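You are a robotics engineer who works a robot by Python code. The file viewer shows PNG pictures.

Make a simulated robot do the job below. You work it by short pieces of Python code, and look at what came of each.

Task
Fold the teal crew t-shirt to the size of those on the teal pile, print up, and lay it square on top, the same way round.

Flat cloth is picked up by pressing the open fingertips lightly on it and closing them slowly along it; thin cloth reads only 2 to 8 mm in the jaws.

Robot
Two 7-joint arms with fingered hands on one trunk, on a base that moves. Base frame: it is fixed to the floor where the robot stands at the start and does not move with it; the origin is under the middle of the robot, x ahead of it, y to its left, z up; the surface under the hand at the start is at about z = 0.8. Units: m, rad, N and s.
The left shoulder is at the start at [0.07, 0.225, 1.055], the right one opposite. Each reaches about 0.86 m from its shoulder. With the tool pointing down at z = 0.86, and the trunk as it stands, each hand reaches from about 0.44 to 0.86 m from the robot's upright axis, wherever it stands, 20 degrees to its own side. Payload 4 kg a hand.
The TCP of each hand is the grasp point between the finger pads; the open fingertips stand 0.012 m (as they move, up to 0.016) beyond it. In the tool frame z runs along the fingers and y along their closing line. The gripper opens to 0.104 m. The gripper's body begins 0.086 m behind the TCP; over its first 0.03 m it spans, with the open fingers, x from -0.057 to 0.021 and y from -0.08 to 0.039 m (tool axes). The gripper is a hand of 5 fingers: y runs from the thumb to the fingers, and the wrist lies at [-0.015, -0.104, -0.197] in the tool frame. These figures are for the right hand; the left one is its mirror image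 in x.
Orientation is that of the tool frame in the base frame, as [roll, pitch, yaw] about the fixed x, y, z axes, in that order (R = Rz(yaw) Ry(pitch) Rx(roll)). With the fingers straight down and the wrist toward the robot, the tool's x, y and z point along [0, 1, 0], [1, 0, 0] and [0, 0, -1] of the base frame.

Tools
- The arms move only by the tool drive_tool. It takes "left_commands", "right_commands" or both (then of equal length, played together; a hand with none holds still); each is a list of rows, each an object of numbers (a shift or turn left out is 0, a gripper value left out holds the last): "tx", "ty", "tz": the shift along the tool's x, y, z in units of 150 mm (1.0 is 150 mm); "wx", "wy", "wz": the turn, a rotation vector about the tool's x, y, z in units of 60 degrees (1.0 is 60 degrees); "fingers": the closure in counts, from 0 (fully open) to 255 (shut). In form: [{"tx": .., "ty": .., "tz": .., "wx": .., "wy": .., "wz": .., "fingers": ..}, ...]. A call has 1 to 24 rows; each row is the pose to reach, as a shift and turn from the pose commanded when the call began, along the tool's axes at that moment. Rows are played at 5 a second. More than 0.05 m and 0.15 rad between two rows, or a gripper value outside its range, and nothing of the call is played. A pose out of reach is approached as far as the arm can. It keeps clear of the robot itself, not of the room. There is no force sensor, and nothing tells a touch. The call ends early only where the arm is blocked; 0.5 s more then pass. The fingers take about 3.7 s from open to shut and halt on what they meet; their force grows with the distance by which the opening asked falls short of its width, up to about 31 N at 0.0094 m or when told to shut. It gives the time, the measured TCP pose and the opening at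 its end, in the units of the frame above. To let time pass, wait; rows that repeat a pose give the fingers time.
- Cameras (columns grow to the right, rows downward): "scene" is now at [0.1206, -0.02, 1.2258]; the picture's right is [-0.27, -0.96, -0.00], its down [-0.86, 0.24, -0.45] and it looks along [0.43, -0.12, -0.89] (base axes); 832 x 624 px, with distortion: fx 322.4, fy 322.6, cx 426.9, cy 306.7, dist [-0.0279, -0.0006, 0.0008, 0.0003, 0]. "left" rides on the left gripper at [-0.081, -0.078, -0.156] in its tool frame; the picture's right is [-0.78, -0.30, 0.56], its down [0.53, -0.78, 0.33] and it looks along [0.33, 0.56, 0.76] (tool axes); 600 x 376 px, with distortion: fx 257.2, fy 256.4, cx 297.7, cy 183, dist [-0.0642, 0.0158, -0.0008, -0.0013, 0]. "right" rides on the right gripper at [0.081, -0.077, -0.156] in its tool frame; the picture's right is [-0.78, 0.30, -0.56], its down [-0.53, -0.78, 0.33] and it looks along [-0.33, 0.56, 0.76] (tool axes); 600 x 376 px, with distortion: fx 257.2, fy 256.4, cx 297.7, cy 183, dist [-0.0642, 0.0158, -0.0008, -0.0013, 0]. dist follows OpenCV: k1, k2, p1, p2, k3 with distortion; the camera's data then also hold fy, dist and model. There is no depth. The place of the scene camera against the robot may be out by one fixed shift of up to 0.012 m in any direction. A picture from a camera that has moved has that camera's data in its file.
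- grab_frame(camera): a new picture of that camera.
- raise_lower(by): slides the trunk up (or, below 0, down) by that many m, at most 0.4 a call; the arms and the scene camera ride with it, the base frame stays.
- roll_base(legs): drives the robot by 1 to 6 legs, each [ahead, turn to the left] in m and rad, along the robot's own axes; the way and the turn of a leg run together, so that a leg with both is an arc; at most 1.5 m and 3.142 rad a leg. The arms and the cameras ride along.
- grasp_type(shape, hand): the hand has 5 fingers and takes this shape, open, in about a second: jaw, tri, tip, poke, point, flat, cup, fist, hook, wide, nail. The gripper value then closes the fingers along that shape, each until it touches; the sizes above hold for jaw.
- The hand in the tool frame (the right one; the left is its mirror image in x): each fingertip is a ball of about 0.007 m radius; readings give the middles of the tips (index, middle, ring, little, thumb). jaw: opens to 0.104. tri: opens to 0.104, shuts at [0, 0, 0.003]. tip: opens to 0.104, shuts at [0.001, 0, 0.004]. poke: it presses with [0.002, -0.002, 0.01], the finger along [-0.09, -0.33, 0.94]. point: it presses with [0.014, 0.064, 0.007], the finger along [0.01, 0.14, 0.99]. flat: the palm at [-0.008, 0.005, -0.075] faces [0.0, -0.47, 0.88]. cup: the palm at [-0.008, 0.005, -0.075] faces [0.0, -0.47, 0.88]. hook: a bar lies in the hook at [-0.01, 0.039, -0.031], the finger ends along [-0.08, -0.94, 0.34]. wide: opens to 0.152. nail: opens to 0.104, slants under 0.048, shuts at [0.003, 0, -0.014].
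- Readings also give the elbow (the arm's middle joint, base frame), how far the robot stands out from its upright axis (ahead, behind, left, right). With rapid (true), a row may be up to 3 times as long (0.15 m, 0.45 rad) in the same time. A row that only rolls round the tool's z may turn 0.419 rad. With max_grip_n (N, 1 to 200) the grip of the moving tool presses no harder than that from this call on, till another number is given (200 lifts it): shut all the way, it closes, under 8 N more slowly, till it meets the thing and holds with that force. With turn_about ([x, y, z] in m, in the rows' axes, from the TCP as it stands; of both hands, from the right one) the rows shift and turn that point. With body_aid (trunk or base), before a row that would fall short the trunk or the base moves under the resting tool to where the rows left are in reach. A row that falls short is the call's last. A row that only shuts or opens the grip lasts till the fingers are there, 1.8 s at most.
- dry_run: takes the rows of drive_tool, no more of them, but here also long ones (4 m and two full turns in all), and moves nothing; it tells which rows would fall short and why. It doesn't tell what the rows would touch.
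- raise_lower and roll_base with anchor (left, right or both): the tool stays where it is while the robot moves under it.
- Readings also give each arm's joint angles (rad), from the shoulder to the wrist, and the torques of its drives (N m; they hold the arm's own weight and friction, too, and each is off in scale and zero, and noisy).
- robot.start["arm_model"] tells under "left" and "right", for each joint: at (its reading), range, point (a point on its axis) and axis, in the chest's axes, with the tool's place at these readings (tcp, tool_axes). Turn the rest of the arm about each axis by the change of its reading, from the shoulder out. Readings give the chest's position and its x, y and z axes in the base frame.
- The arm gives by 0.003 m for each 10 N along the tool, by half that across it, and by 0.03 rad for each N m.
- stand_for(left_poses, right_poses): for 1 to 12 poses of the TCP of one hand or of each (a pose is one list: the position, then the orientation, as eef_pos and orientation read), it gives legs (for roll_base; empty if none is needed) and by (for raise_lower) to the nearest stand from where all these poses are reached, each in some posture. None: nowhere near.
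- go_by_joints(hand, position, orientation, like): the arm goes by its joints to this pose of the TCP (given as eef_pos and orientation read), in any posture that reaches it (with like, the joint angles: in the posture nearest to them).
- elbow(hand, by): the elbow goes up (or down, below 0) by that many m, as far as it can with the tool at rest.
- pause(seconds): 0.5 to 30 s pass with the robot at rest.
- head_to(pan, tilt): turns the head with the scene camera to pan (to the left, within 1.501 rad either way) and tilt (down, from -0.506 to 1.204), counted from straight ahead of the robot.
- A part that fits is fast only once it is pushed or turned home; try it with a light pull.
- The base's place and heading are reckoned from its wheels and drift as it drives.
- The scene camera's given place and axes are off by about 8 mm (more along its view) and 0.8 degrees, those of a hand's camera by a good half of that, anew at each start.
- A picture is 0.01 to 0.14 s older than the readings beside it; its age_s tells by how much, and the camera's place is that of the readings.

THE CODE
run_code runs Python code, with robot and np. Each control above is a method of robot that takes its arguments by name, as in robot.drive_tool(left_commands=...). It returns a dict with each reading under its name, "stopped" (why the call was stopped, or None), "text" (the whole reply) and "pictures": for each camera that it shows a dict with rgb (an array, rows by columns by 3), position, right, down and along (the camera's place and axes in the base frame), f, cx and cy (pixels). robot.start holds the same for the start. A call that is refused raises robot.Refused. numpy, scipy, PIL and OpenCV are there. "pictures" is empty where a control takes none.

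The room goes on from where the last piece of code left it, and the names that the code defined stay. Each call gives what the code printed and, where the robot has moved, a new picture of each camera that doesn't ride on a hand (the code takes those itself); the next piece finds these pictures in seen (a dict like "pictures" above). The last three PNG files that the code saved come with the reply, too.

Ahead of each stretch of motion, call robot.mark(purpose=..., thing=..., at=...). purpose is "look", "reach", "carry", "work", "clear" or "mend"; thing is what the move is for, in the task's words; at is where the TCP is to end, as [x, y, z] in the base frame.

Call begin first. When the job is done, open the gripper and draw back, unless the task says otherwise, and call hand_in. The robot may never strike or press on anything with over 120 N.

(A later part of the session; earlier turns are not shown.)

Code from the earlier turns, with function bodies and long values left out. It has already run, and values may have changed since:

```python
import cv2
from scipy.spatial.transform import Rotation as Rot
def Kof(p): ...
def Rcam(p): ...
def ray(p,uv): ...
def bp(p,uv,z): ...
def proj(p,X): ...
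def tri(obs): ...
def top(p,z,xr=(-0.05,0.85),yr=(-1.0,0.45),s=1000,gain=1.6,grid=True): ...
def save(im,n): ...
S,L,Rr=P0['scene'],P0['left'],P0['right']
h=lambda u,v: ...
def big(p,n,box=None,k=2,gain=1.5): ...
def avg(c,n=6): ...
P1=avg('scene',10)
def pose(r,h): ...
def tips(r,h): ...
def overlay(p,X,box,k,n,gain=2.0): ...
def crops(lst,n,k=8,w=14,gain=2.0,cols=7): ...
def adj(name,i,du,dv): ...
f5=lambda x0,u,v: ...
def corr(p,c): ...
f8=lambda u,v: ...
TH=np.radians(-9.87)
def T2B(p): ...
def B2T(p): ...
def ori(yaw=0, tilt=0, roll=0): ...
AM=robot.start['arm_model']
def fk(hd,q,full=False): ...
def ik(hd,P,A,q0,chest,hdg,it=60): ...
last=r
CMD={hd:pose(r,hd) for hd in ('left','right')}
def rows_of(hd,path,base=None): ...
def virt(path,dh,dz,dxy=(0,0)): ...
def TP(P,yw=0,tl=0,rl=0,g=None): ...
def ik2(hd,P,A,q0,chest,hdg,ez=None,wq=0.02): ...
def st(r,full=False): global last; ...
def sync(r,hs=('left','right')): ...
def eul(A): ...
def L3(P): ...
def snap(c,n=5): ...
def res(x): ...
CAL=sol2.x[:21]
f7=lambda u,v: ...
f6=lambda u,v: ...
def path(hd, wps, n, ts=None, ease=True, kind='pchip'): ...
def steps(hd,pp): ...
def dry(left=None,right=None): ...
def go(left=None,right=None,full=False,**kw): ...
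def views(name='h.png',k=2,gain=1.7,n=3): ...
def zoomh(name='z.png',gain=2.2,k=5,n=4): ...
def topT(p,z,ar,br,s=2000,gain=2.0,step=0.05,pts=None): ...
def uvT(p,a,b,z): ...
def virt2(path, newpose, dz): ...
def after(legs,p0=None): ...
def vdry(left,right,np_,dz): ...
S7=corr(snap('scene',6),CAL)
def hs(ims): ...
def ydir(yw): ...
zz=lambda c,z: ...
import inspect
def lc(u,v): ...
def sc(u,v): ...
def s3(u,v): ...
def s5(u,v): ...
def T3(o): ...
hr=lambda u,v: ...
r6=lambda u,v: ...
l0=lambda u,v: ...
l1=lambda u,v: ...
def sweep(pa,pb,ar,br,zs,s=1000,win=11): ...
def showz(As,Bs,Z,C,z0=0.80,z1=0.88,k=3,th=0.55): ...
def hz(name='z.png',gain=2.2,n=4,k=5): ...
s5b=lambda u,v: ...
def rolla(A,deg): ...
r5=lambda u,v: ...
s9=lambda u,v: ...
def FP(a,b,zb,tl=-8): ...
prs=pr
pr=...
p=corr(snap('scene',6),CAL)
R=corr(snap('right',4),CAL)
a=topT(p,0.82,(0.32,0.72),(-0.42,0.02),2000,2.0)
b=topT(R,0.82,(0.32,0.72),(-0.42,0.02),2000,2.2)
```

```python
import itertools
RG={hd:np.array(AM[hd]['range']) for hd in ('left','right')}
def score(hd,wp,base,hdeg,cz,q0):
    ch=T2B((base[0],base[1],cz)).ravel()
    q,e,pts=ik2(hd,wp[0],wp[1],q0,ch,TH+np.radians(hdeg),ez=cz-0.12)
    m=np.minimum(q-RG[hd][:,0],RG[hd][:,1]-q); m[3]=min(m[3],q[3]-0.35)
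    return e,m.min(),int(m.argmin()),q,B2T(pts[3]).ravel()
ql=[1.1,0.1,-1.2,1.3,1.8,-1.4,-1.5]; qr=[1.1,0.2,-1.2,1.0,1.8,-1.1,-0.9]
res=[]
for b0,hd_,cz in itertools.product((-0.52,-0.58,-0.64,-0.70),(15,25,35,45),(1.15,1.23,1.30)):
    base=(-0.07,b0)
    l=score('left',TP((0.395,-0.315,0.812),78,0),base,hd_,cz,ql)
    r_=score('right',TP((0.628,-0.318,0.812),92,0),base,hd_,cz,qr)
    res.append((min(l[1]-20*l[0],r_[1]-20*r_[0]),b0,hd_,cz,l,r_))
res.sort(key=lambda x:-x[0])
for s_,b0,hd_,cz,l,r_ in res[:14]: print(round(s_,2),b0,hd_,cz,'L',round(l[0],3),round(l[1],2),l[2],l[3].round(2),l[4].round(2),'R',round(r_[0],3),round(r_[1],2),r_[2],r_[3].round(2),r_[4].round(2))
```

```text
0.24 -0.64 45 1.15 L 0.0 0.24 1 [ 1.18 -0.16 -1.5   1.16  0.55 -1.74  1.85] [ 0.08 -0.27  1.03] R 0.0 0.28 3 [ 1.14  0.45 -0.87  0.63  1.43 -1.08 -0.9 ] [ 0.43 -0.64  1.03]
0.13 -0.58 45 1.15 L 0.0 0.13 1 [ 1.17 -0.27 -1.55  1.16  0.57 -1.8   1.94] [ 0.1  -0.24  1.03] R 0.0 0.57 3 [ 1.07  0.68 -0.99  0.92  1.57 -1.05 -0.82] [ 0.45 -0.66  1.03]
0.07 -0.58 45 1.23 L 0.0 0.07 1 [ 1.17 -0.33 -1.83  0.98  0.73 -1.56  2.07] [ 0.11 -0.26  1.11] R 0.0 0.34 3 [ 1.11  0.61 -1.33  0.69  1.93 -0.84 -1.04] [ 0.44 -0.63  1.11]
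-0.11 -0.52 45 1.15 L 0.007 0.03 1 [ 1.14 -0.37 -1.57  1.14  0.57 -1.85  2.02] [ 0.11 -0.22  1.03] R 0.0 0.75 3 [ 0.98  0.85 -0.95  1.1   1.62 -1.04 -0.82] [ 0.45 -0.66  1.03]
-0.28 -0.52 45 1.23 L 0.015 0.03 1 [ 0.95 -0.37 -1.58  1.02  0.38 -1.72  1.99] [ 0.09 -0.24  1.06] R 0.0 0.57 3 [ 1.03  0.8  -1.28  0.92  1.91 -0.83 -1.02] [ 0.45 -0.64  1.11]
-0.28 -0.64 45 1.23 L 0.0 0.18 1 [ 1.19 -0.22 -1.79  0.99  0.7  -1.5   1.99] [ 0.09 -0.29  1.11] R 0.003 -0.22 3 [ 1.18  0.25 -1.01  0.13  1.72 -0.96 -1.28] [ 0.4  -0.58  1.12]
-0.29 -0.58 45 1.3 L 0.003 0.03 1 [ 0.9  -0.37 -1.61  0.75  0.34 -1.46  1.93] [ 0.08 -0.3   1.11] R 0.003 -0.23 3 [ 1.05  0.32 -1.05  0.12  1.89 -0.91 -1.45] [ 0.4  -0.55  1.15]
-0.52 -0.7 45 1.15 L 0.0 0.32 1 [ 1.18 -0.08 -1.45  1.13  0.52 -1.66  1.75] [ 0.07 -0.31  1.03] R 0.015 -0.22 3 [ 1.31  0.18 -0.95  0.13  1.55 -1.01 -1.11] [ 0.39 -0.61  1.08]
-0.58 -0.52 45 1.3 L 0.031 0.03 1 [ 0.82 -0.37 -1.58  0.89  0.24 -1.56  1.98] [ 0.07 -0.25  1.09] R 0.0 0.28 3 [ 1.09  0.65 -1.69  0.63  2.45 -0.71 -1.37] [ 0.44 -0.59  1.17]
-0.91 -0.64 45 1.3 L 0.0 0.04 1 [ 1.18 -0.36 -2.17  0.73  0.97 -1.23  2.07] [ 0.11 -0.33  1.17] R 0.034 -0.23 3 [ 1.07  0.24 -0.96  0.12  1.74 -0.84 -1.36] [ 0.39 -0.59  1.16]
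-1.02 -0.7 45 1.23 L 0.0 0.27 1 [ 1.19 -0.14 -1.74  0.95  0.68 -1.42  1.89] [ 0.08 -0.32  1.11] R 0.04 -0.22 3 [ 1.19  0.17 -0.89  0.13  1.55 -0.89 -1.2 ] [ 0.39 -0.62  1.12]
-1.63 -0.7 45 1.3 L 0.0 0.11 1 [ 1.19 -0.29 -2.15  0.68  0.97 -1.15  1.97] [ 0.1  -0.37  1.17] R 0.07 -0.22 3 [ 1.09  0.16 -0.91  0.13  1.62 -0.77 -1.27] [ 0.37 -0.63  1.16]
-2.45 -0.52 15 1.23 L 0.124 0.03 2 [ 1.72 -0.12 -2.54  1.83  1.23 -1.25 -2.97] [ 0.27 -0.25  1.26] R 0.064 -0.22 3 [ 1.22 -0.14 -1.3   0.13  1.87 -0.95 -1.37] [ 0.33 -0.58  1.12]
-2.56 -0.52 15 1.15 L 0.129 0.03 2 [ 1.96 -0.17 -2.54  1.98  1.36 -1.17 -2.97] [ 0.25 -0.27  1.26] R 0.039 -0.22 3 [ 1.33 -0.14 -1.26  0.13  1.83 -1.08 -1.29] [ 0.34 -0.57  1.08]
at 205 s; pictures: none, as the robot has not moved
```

```python
ql=[1.2,-0.1,-1.5,1.2,0.55,-1.7,1.8]; qr=[1.1,0.45,-0.9,0.7,1.45,-1.1,-0.9]
res=[]
for a0,b0,hd_,cz in itertools.product((-0.08,),(-0.54,-0.58,-0.62,-0.66),(40,48,56,64),(1.15,1.2)):
    base=(a0,b0)
    l=score('left',TP((0.395,-0.315,0.812),80,0),base,hd_,cz,ql)
    r_=score('right',TP((0.628,-0.318,0.812),90,0),base,hd_,cz,qr)
    res.append((min(l[1]-20*l[0],r_[1]-20*r_[0]),b0,hd_,cz,l,r_))
res.sort(key=lambda x:-x[0])
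for s_,b0,hd_,cz,l,r_ in res[:12]: print(round(s_,2),b0,hd_,cz,'L',round(l[0],3),round(l[1],2),l[2],l[3].round(2),l[4].round(2),'R',round(r_[0],3),round(r_[1],2),r_[2],r_[3].round(2),r_[4].round(2))
```

```text
0.18 -0.58 40 1.2 L 0.0 0.18 1 [ 1.19 -0.22 -1.7   1.09  0.69 -1.68  2.09] [ 0.11 -0.24  1.08] R 0.0 0.2 3 [ 1.13  0.43 -1.08  0.55  1.66 -0.98 -1.03] [ 0.41 -0.62  1.08]
0.18 -0.58 40 1.15 L 0.0 0.18 5 [ 1.18 -0.19 -1.53  1.18  0.6  -1.83  2.01] [ 0.11 -0.24  1.03] R 0.0 0.36 3 [ 1.12  0.47 -0.9   0.71  1.46 -1.09 -0.89] [ 0.42 -0.63  1.03]
0.14 -0.66 48 1.15 L 0.0 0.14 1 [ 1.17 -0.26 -1.47  1.    0.51 -1.67  1.78] [ 0.07 -0.31  1.03] R 0.0 0.21 3 [ 1.13  0.43 -0.71  0.56  1.31 -1.1  -0.9 ] [ 0.42 -0.63  1.03]
0.12 -0.54 40 1.15 L 0.0 0.12 1 [ 1.17 -0.28 -1.55  1.15  0.61 -1.86  2.06] [ 0.12 -0.22  1.03] R 0.0 0.53 3 [ 1.08  0.62 -0.97  0.88  1.55 -1.07 -0.85] [ 0.42 -0.64  1.03]
0.1 -0.54 40 1.2 L 0.0 0.1 1 [ 1.18 -0.3  -1.72  1.05  0.71 -1.71  2.13] [ 0.12 -0.23  1.08] R 0.0 0.4 3 [ 1.1   0.59 -1.16  0.75  1.74 -0.94 -0.98] [ 0.42 -0.63  1.08]
0.09 -0.62 40 1.15 L 0.0 0.21 5 [ 1.19 -0.12 -1.51  1.2   0.58 -1.79  1.95] [ 0.1  -0.25  1.03] R 0.0 0.09 3 [ 1.16  0.26 -0.58  0.44  1.17 -1.14 -1.01] [ 0.4  -0.61  1.04]
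0.09 -0.62 48 1.15 L 0.0 0.09 1 [ 1.17 -0.32 -1.5   1.01  0.52 -1.72  1.84] [ 0.08 -0.29  1.03] R 0.0 0.45 3 [ 1.08  0.62 -0.9   0.8   1.49 -1.06 -0.81] [ 0.43 -0.65  1.03]
0.05 -0.62 48 1.2 L 0.0 0.05 1 [ 1.17 -0.35 -1.68  0.9   0.63 -1.57  1.92] [ 0.08 -0.3   1.08] R 0.0 0.3 3 [ 1.09  0.58 -1.1   0.65  1.69 -0.93 -0.94] [ 0.43 -0.64  1.08]
-0.05 -0.58 48 1.15 L 0.004 0.03 1 [ 1.18 -0.37 -1.57  1.02  0.59 -1.75  1.93] [ 0.09 -0.26  1.04] R 0.0 0.6 3 [ 1.02  0.75 -0.93  0.95  1.55 -1.04 -0.78] [ 0.44 -0.66  1.03]
-0.07 -0.66 48 1.2 L 0.0 0.11 1 [ 1.18 -0.29 -1.65  0.88  0.62 -1.53  1.86] [ 0.07 -0.32  1.08] R 0.0 -0.07 3 [ 1.15  0.34 -0.72  0.28  1.39 -1.   -1.1 ] [ 0.4  -0.6   1.09]
-0.18 -0.58 48 1.2 L 0.01 0.03 1 [ 1.07 -0.37 -1.58  0.96  0.48 -1.67  1.92] [ 0.08 -0.27  1.06] R 0.0 0.49 3 [ 1.04  0.73 -1.13  0.84  1.73 -0.9  -0.89] [ 0.44 -0.65  1.08]
-0.33 -0.62 40 1.2 L 0.0 0.26 1 [ 1.19 -0.14 -1.68  1.1   0.67 -1.65  2.03] [ 0.1  -0.26  1.08] R 0.006 -0.22 3 [ 1.23  0.19 -0.94  0.13  1.6  -0.99 -1.22] [ 0.39 -0.58  1.1 ]
at 205 s; pictures: none, as the robot has not moved
```

```python
def chain(hd,wps,base,hdeg,cz,q0):
    out=[]
    for w in wps:
        ch=T2B((base[0],base[1],cz)).ravel()
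        q,e,pts=ik2(hd,w[0],w[1],q0,ch,TH+np.radians(hdeg),ez=None,wq=0.05); q0=q
        m=np.minimum(q-RG[hd][:,0],RG[hd][:,1]-q); m[3]=min(m[3],q[3]-0.35)
        out.append((round(e,3),round(m.min(),2),int(m.argmin())))
    return out
def lay(b,yw,tl): return [TP((0.715,b,1.17),yw,tl),TP((0.58,b,1.02),yw,tl),TP((0.42,b,0.865),yw,tl)]
for base in [(-0.075,-0.605),(-0.09,-0.72)]:
  for hd_ in (-15,-25,-35):
    for cz in (1.2,1.3,1.4):
        print(base,hd_,cz,'L',chain('left',lay(-0.765,-12,30),base,hd_,cz,[1.2,0,-1.0,1.2,0.6,-1.2,0.8]),'R',chain('right',lay(-1.005,0,30),base,hd_,cz,[1.2,0.3,-1.0,1.0,1.0,-1.0,0]))
```

```text
(-0.075, -0.605) -15 1.2 L [(np.float64(0.0), np.float64(0.52), 1), (np.float64(0.0), np.float64(0.6), 5), (np.float64(0.0), np.float64(0.41), 5)] R [(np.float64(0.0), np.float64(0.23), 3), (np.float64(0.0), np.float64(1.01), 3), (np.float64(0.0), np.float64(0.63), 3)]
(-0.075, -0.605) -15 1.3 L [(np.float64(0.0), np.float64(0.55), 1), (np.float64(0.0), np.float64(0.65), 1), (np.float64(0.0), np.float64(0.62), 1)] R [(np.float64(0.0), np.float64(0.31), 3), (np.float64(0.0), np.float64(0.98), 1), (np.float64(0.0), np.float64(0.89), 3)]
(-0.075, -0.605) -15 1.4 L [(np.float64(0.0), np.float64(0.53), 1), (np.float64(0.0), np.float64(0.6), 1), (np.float64(0.0), np.float64(0.52), 1)] R [(np.float64(0.0), np.float64(0.18), 3), (np.float64(0.0), np.float64(0.82), 3), (np.float64(0.0), np.float64(0.9), 3)]
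(-0.075, -0.605) -25 1.2 L [(np.float64(0.0), np.float64(0.73), 5), (np.float64(0.0), np.float64(0.5), 5), (np.float64(0.0), np.float64(0.32), 5)] R [(np.float64(0.027), np.float64(-0.22), 3), (np.float64(0.128), np.float64(-0.29), 3), (np.float64(0.241), np.float64(-0.29), 3)]
(-0.075, -0.605) -25 1.3 L [(np.float64(0.0), np.float64(0.82), 1), (np.float64(0.0), np.float64(0.67), 5), (np.float64(0.0), np.float64(0.54), 5)] R [(np.float64(0.02), np.float64(-0.22), 3), (np.float64(0.103), np.float64(-0.29), 3), (np.float64(0.172), np.float64(-0.29), 3)]
(-0.075, -0.605) -25 1.4 L [(np.float64(0.0), np.float64(0.8), 1), (np.float64(0.0), np.float64(0.81), 1), (np.float64(0.0), np.float64(0.67), 1)] R [(np.float64(0.031), np.float64(-0.22), 3), (np.float64(0.0), np.float64(0.55), 1), (np.float64(0.0), np.float64(0.75), 3)]
(-0.075, -0.605) -35 1.2 L [(np.float64(0.0), np.float64(0.63), 5), (np.float64(0.0), np.float64(0.43), 5), (np.float64(0.0), np.float64(0.24), 5)] R [(np.float64(0.074), np.float64(-0.22), 3), (np.float64(0.079), np.float64(-0.29), 3), (np.float64(0.199), np.float64(-0.29), 3)]
(-0.075, -0.605) -35 1.3 L [(np.float64(0.0), np.float64(0.75), 5), (np.float64(0.0), np.float64(0.6), 5), (np.float64(0.0), np.float64(0.46), 5)] R [(np.float64(0.068), np.float64(-0.22), 3), (np.float64(0.056), np.float64(-0.29), 3), (np.float64(0.134), np.float64(-0.29), 3)]
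(-0.075, -0.605) -35 1.4 L [(np.float64(0.0), np.float64(0.89), 5), (np.float64(0.0), np.float64(0.77), 5), (np.float64(0.0), np.float64(0.66), 5)] R [(np.float64(0.077), np.float64(-0.22), 3), (np.float64(0.0), np.float64(0.19), 3), (np.float64(0.0), np.float64(0.54), 1)]
(-0.09, -0.72) -15 1.2 L [(np.float64(0.0), np.float64(0.8), 1), (np.float64(0.0), np.float64(0.65), 3), (np.float64(0.0), np.float64(0.41), 3)] R [(np.float64(0.0), np.float64(0.33), 3), (np.float64(0.0), np.float64(0.89), 1), (np.float64(0.0), np.float64(0.53), 3)]
(-0.09, -0.72) -15 1.3 L [(np.float64(0.0), np.float64(0.82), 1), (np.float64(0.0), np.float64(0.76), 3), (np.float64(0.0), np.float64(0.68), 3)] R [(np.float64(0.0), np.float64(0.4), 3), (np.float64(0.0), np.float64(0.82), 1), (np.float64(0.0), np.float64(0.8), 3)]
(-0.09, -0.72) -15 1.4 L [(np.float64(0.0), np.float64(0.8), 1), (np.float64(0.0), np.float64(0.86), 1), (np.float64(0.0), np.float64(0.8), 1)] R [(np.float64(0.0), np.float64(0.29), 3), (np.float64(0.0), np.float64(0.68), 1), (np.float64(0.0), np.float64(0.65), 1)]
(-0.09, -0.72) -25 1.2 L [(np.float64(0.0), np.float64(0.76), 5), (np.float64(0.0), np.float64(0.49), 3), (np.float64(0.0), np.float64(0.29), 3)] R [(np.float64(0.019), np.float64(-0.22), 3), (np.float64(0.143), np.float64(-0.29), 3), (np.float64(0.268), np.float64(-0.29), 3)]
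(-0.09, -0.72) -25 1.3 L [(np.float64(0.0), np.float64(0.9), 5), (np.float64(0.0), np.float64(0.6), 3), (np.float64(0.0), np.float64(0.57), 3)] R [(np.float64(0.012), np.float64(-0.22), 3), (np.float64(0.116), np.float64(-0.29), 3), (np.float64(0.192), np.float64(-0.29), 3)]
(-0.09, -0.72) -25 1.4 L [(np.float64(0.0), np.float64(1.05), 5), (np.float64(0.0), np.float64(0.81), 3), (np.float64(0.0), np.float64(0.9), 5)] R [(np.float64(0.022), np.float64(-0.22), 3), (np.float64(0.0), np.float64(0.38), 1), (np.float64(0.0), np.float64(0.54), 1)]
(-0.09, -0.72) -35 1.2 L [(np.float64(0.0), np.float64(0.71), 5), (np.float64(0.0), np.float64(0.35), 3), (np.float64(0.0), np.float64(0.19), 3)] R [(np.float64(0.067), np.float64(-0.1), 3), (np.float64(0.0), np.float64(0.46), 1), (np.float64(0.0), np.float64(0.81), 1)]
(-0.09, -0.72) -35 1.3 L [(np.float64(0.0), np.float64(0.83), 3), (np.float64(0.0), np.float64(0.47), 3), (np.float64(0.0), np.float64(0.48), 3)] R [(np.float64(0.061), np.float64(-0.09), 3), (np.float64(0.0), np.float64(0.39), 1), (np.float64(0.0), np.float64(0.66), 1)]
(-0.09, -0.72) -35 1.4 L [(np.float64(0.0), np.float64(0.89), 3), (np.float64(0.0), np.float64(0.68), 3), (np.float64(0.0), np.float64(0.79), 5)] R [(np.float64(0.07), np.float64(-0.1), 3), (np.float64(0.0), np.float64(0.25), 1), (np.float64(0.0), np.float64(0.46), 1)]
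at 205 s; pictures: none, as the robot has not moved
```

```python
for k,v in list(globals().items()):
    if isinstance(v,dict) and 'rgb' in v and v['rgb'].shape[1]==832:
        al=B2T(np.array(v['along'])).ravel(); print(k,np.round(np.degrees(np.arctan2(al[1],al[0]))),np.round(np.degrees(np.arcsin(-al[2]))),B2T(np.array(v['position'])).round(2))
import os; print(sorted(os.listdir('.'))[:60])
def toT(pose_): 
    P=B2T(np.array([pose_[0],pose_[1],0])).ravel(); return P[:2].round(3),round(np.degrees(pose_[2]-TH),1)
print(toT(last['robot x, y, heading']))
legs=[[-0.20,2.0],[-0.45,0],[-0.07,-1.0]]
for i in range(1,4): print(toT(after(legs[:i])))
```

```text
p -16.0 49.0 [ 0.12 -0.03  1.33]
S -6.0 63.0 [0.12 0.   1.23]
P1 -44.0 43.0 [ 0.12 -0.06  1.26]
Sc -6.0 64.0 [ 0.12 -0.01  1.21]
P1c -44.0 43.0 [ 0.12 -0.07  1.24]
S2 -10.0 49.0 [ 0.14 -0.02  1.31]
S2c -10.0 49.0 [ 0.14 -0.03  1.29]
S3 -10.0 49.0 [ 0.14 -0.04  1.29]
S4 -10.0 49.0 [ 0.14 -0.04  1.41]
S5 -4.0 49.0 [ 0.01 -0.    1.41]
S6 -4.0 49.0 [ 0.01 -0.    1.41]
S7 7.0 49.0 [0.13 0.02 1.41]
S8 7.0 49.0 [0.13 0.03 1.33]
p0_ -16.0 49.0 [ 0.12 -0.03  1.33]
['.link', '.mark', '.new', '.shown', 'a.png', 'b.png', 'c.png', 'h.png', 'l.png', 'left0.png', 'now.json', 'pics', 'printed.txt', 'r.png', 'right0.png', 's.png', 's1.png', 'scene0.png', 't.png', 'top0.png', 'top1.png', 'u.png', 'z.png', 'z0.png', 'z1.png']
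(array([-0.013,  0.019]), np.float64(-16.7))
(array([-0.14, -0.09]), np.float64(97.9))
(array([-0.078, -0.536]), np.float64(97.9))
(array([-0.102, -0.599]), np.float64(40.6))
at 205 s; pictures: none, as the robot has not moved
```

```python
big(P1,'a.png',None,1.4,1.8); big(S,'b.png',None,1.4,1.8); big(S7,'c.png',None,1.4,1.8)
```

```text
at 205 s; pictures: a.png, b.png, c.png
```

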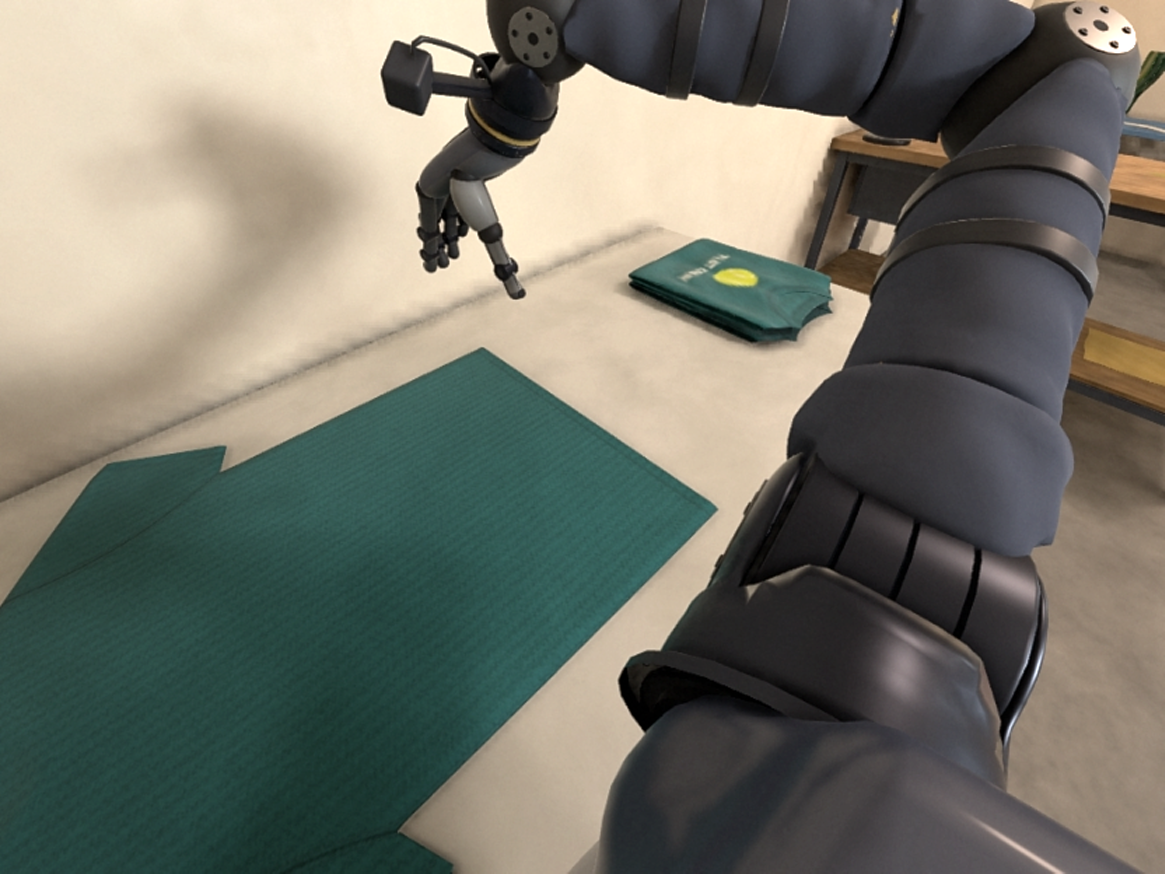

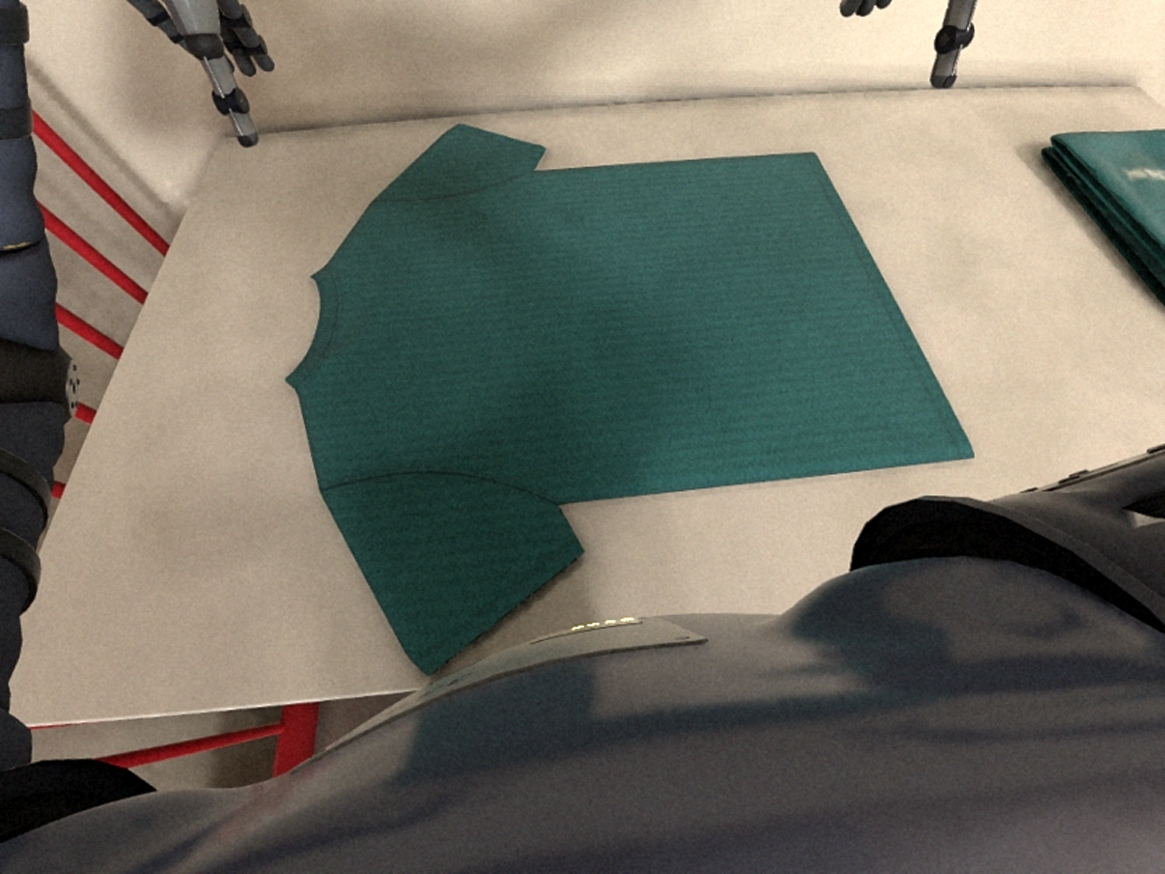

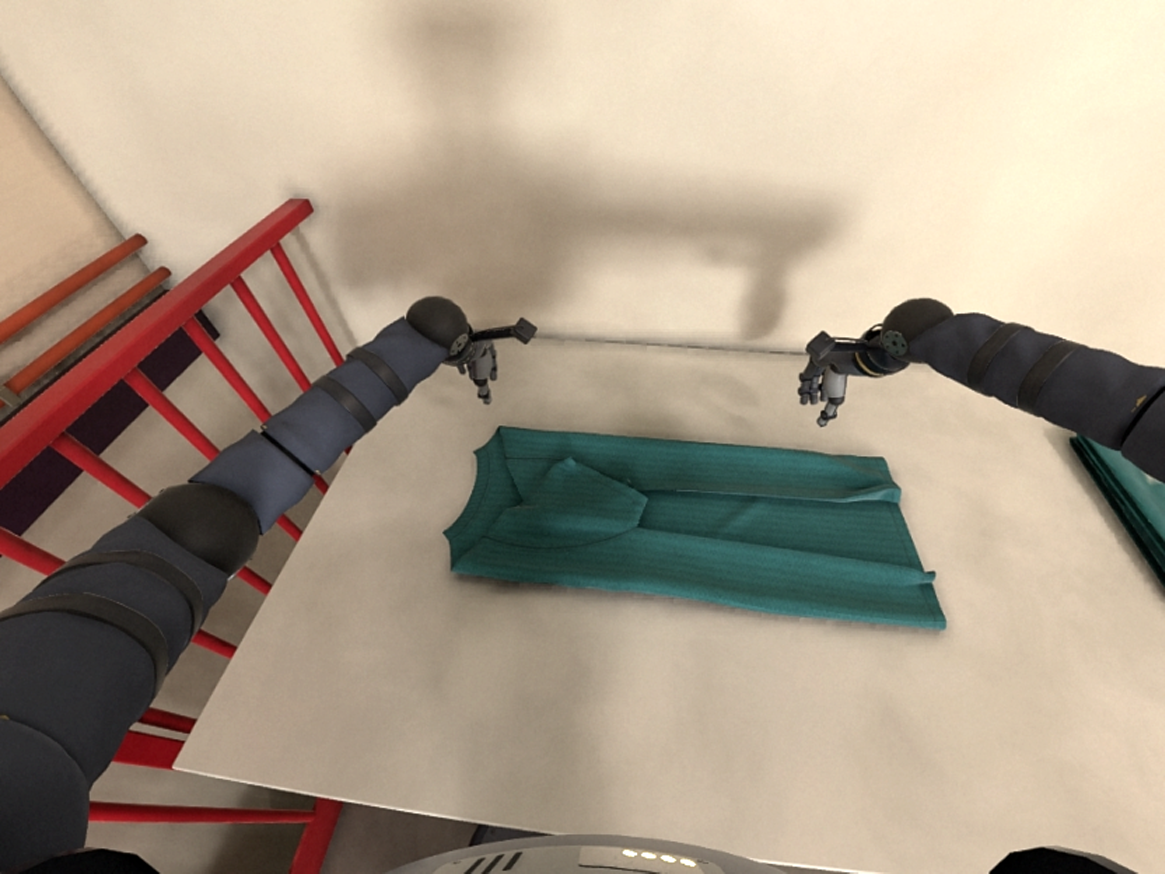

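```python
pl=path('left',[TP((0.475,-0.17,0.96),20,0,g=110)],11)
pr=path('right',[TP((0.46,-0.42,0.87),56,-6,g=120),TP((0.50,-0.44,0.96),32,0,g=110)],11)
dry(pl,pr)
legs=[[-0.11,1.15],[-0.2,0.92],[-0.36,0],[-0.06,-1.06]]
for i in range(1,5): print(toT(after(legs[:i])))
```

```text
every row is in reach
left max step [0.028 0.06 ]
right max step [0.016 0.064]
(array([-0.113, -0.01 ]), np.float64(49.2))
(array([-0.161, -0.197]), np.float64(101.9))
(array([-0.086, -0.549]), np.float64(101.9))
(array([-0.104, -0.603]), np.float64(41.2))
at 205 s; pictures: scene
```

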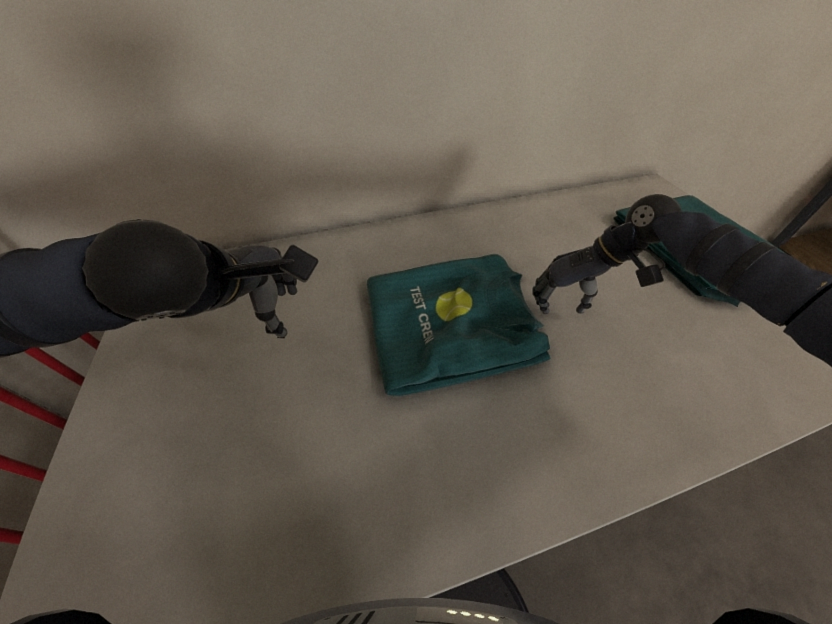

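```python
legs=[[-0.11,1.15],[-0.2,0.82],[-0.515,0],[0.115,-0.96]]
for i in range(1,5): print(toT(after(legs[:i])))
robot.mark(purpose='reach',thing='teal crew t-shirt',at=[float(x) for x in T2B((0.395,-0.33,0.90)).ravel()])
r=go(pl,pr)
r=robot.roll_base(legs=legs[:3]); sync(r); st(r); print(toT(r['robot x, y, heading']),r['stands out']); print(r['text'][:200] if r['stopped'] else '')
```

```text
(array([-0.113, -0.01 ]), np.float64(49.2))
(array([-0.17 , -0.196]), np.float64(96.2))
(array([-0.115, -0.708]), np.float64(96.2))
(array([-0.074, -0.605]), np.float64(41.2))
t 207.5 stopped None base [-0.0092, 0.0211, -0.463] chest [-0.0088, 0.0209, 1.1485]
  left T [ 0.474  -0.1704  0.9604] err [-1.  -0.4  0.4] [ 0.004 -0.001  0.001] w 0.0581 elbow [0.43 0.11 1.19] q [1.709, 0.024, -1.693, 1.58, 1.175, -1.822, 2.142]
  right T [ 0.4998 -0.438   0.9631] err [-0.2  2.   3.1] [-0.017  0.     0.003] w 0.0581 elbow [ 0.11 -0.52  1.12] q [1.374, 0.953, -1.225, 1.4, 1.691, -1.148, -0.475]
t 216.1 stopped None base [-0.2056, -0.6862, 1.571] chest [-0.2054, -0.6852, 1.1485]
  left T [-0.132  -0.1901  0.9597] err [0. 0. 0.] [0. 0. 0.] w 0.0581 elbow [-0.36 -0.36  1.19] q [1.707, 0.028, -1.693, 1.581, 1.169, -1.822, 2.14]
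  right T [ 0.0964 -0.049   0.9626] err [0. 0. 0.] [0. 0. 0.] w 0.0583 elbow [ 0.34 -0.36  1.11] q [1.372, 0.953, -1.223, 1.403, 1.688, -1.15, -0.475]
(array([-0.085, -0.711]), np.float64(99.9)) [0.69, 0.27, 0.31, 0.55]
at 216 s; pictures: scene
```

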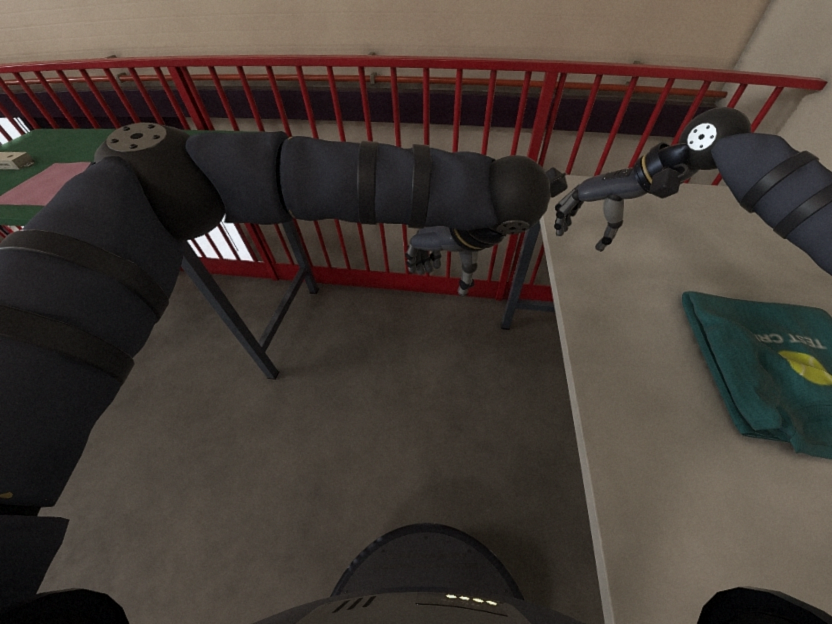

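```python
p=corr(snap('scene',6),CAL)
save(topT(p,0.80,(0.0,0.72),(-0.62,0.55),1000,2.0),'t.png')
big(p,'s.png',(520,150,832,624),2.5,2.0)
print(B2T(p['position']))
```

```text
[-0.0998 -0.5656  1.3263]
at 216 s; pictures: t.png, s.png
```

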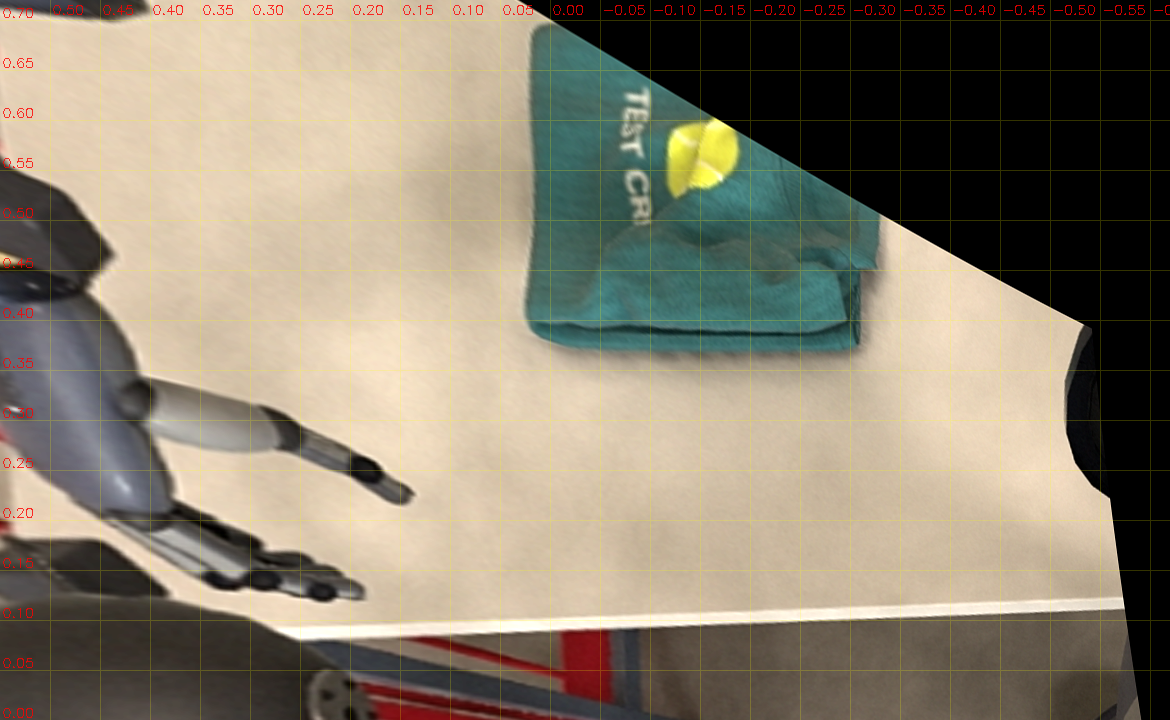

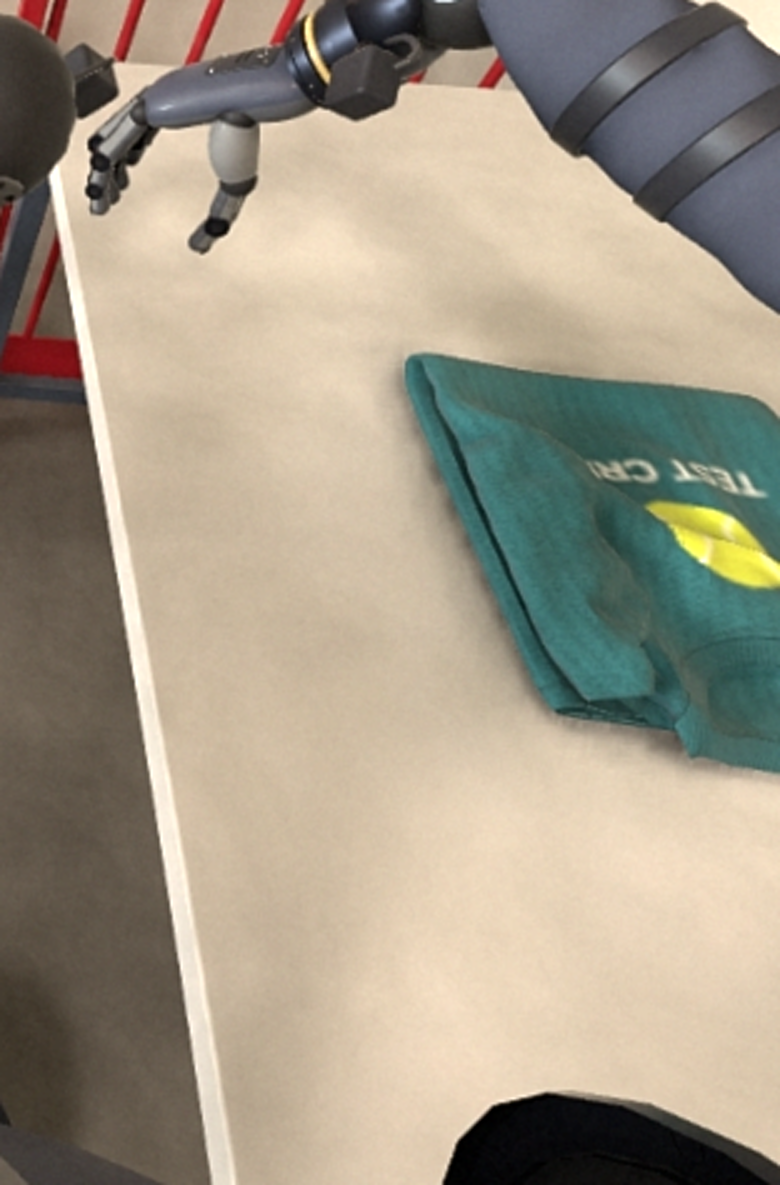

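```python
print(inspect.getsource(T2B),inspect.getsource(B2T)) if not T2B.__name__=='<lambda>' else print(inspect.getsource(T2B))
OFF=np.zeros(3)
def _Rz(t): return Rot.from_euler('z',t).as_matrix()
def T2B(P): return np.asarray(P,float)@_Rz(TH).T+OFF
def B2T(P): return ((np.asarray(P,float)-OFF)@_Rz(TH)).round(4)
def V2T(v): return (np.asarray(v,float)@_Rz(TH)).round(4)
def st(r,full=False):
    global last; last=r
    print('t',r['time'],'stopped',r['stopped'],'base',toT(r['robot x, y, heading']),'chest z',r['chest position'][2])
    for hd in ('left','right'):
        p,A=pose(r,hd); dp=p-CMD[hd][0]; dr=Rot.from_matrix(A@CMD[hd][1].T).as_rotvec()
        print(' ',hd,'T',B2T(p),'err',(V2T(dp)*1000).round(1),V2T(dr).round(3),'w',r[hd+'_gripper_width'],'elbow',B2T(r[hd+'_elbow']).round(2),'q',r[hd+'_joint angles'])
        if full: print('     tips',r[hd+'_fingertips'],'tq',r[hd+'_joint torques'])
def refit(meas,true,ddeg):
    global TH,OFF
    Pb=T2B((meas[0],meas[1],0)); TH=TH+np.radians(ddeg); OFF=Pb-_Rz(TH)@np.array([true[0],true[1],0])
refit((0.375,-0.308),(0.366,-0.344),2.1)
print(np.degrees(TH),OFF,toT(last['robot x, y, heading']))
legs=[[0.13,-0.985]]; print(toT(after(legs)))
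r=robot.roll_base(legs=legs); sync(r); st(r); print(r['text'][:200] if r['stopped'] else '')
p=corr(snap('scene',6),CAL); L,R=views(n=4,gain=2.0)
```

```text
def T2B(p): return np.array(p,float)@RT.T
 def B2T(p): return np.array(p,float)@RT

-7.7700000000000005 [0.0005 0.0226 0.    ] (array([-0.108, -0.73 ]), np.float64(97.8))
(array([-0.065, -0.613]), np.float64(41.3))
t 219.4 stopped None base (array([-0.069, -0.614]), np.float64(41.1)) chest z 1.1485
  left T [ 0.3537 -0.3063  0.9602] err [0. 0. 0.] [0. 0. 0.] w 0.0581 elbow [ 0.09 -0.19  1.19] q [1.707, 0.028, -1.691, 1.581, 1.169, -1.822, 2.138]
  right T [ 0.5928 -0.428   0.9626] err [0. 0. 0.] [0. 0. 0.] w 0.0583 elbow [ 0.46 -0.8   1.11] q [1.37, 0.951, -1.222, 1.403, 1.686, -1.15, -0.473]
at 219 s; pictures: scene, h.png
```

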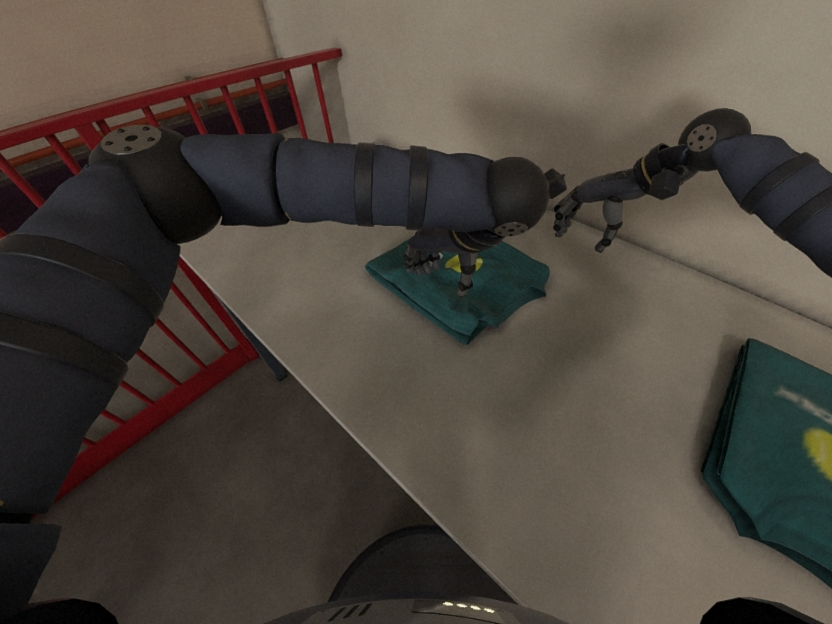

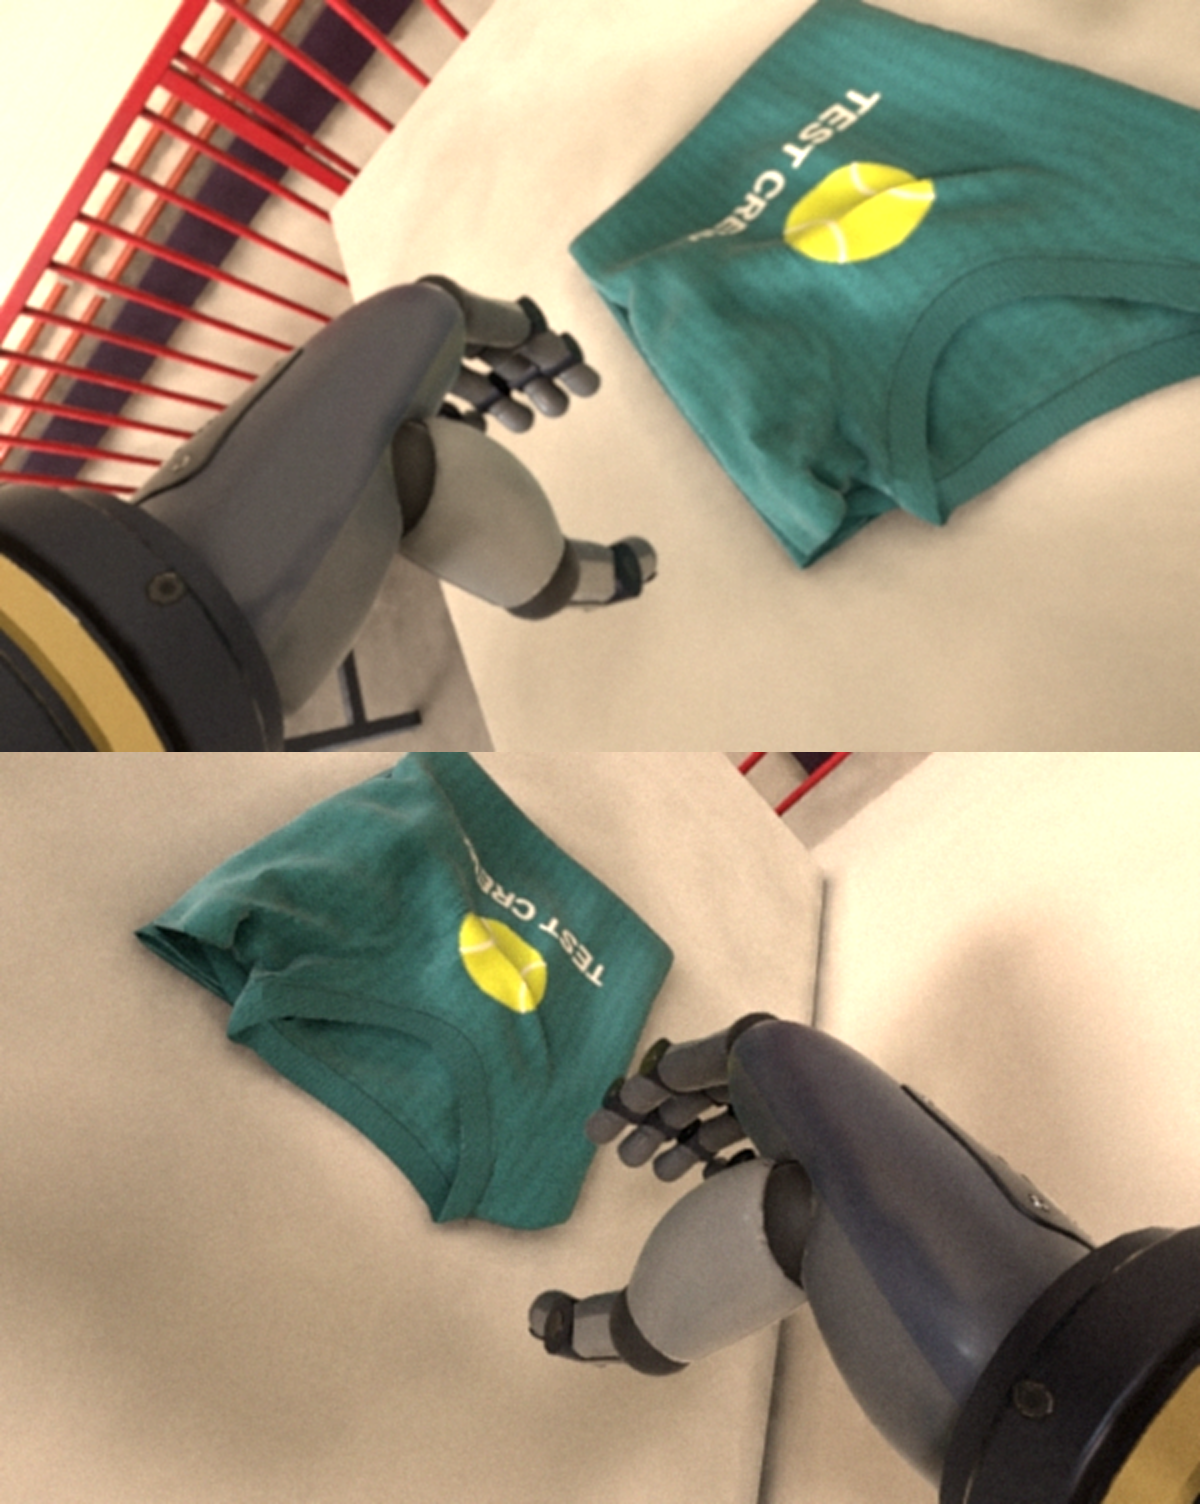

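```python
L=corr(snap('left',8),CAL); R=corr(snap('right',8),CAL); p=corr(snap('scene',10),CAL)
def crop(q,box,k,gain=2.6): return cv2.resize(np.clip(q['rgb'][box[1]:box[3],box[0]:box[2]]*float(gain),0,255).astype(np.uint8),None,fx=k,fy=k,interpolation=cv2.INTER_CUBIC)
save(hs([crop(L,(360,200,490,300),7),crop(R,(50,55,160,155),7)]),'a.png')
save(hs([crop(R,(190,160,310,260),7),crop(p,(450,250,570,350),7,3.2)]),'b.png')
a=topT(p,0.805,(0.32,0.72),(-0.44,0.02),1500,2.2); b=topT(R,0.805,(0.32,0.72),(-0.44,0.02),1500,2.2); c=topT(L,0.805,(0.32,0.72),(-0.44,0.02),1500,2.2)
save(hs([a,b,c]),'u.png')
print([B2T(q['position']) for q in (L,R,p)])
```

```text
[array([ 0.4172, -0.4006,  1.1167]), array([ 0.5114, -0.5027,  1.1156]), array([ 0.0497, -0.5292,  1.3264])]
at 219 s; pictures: a.png, b.png
```

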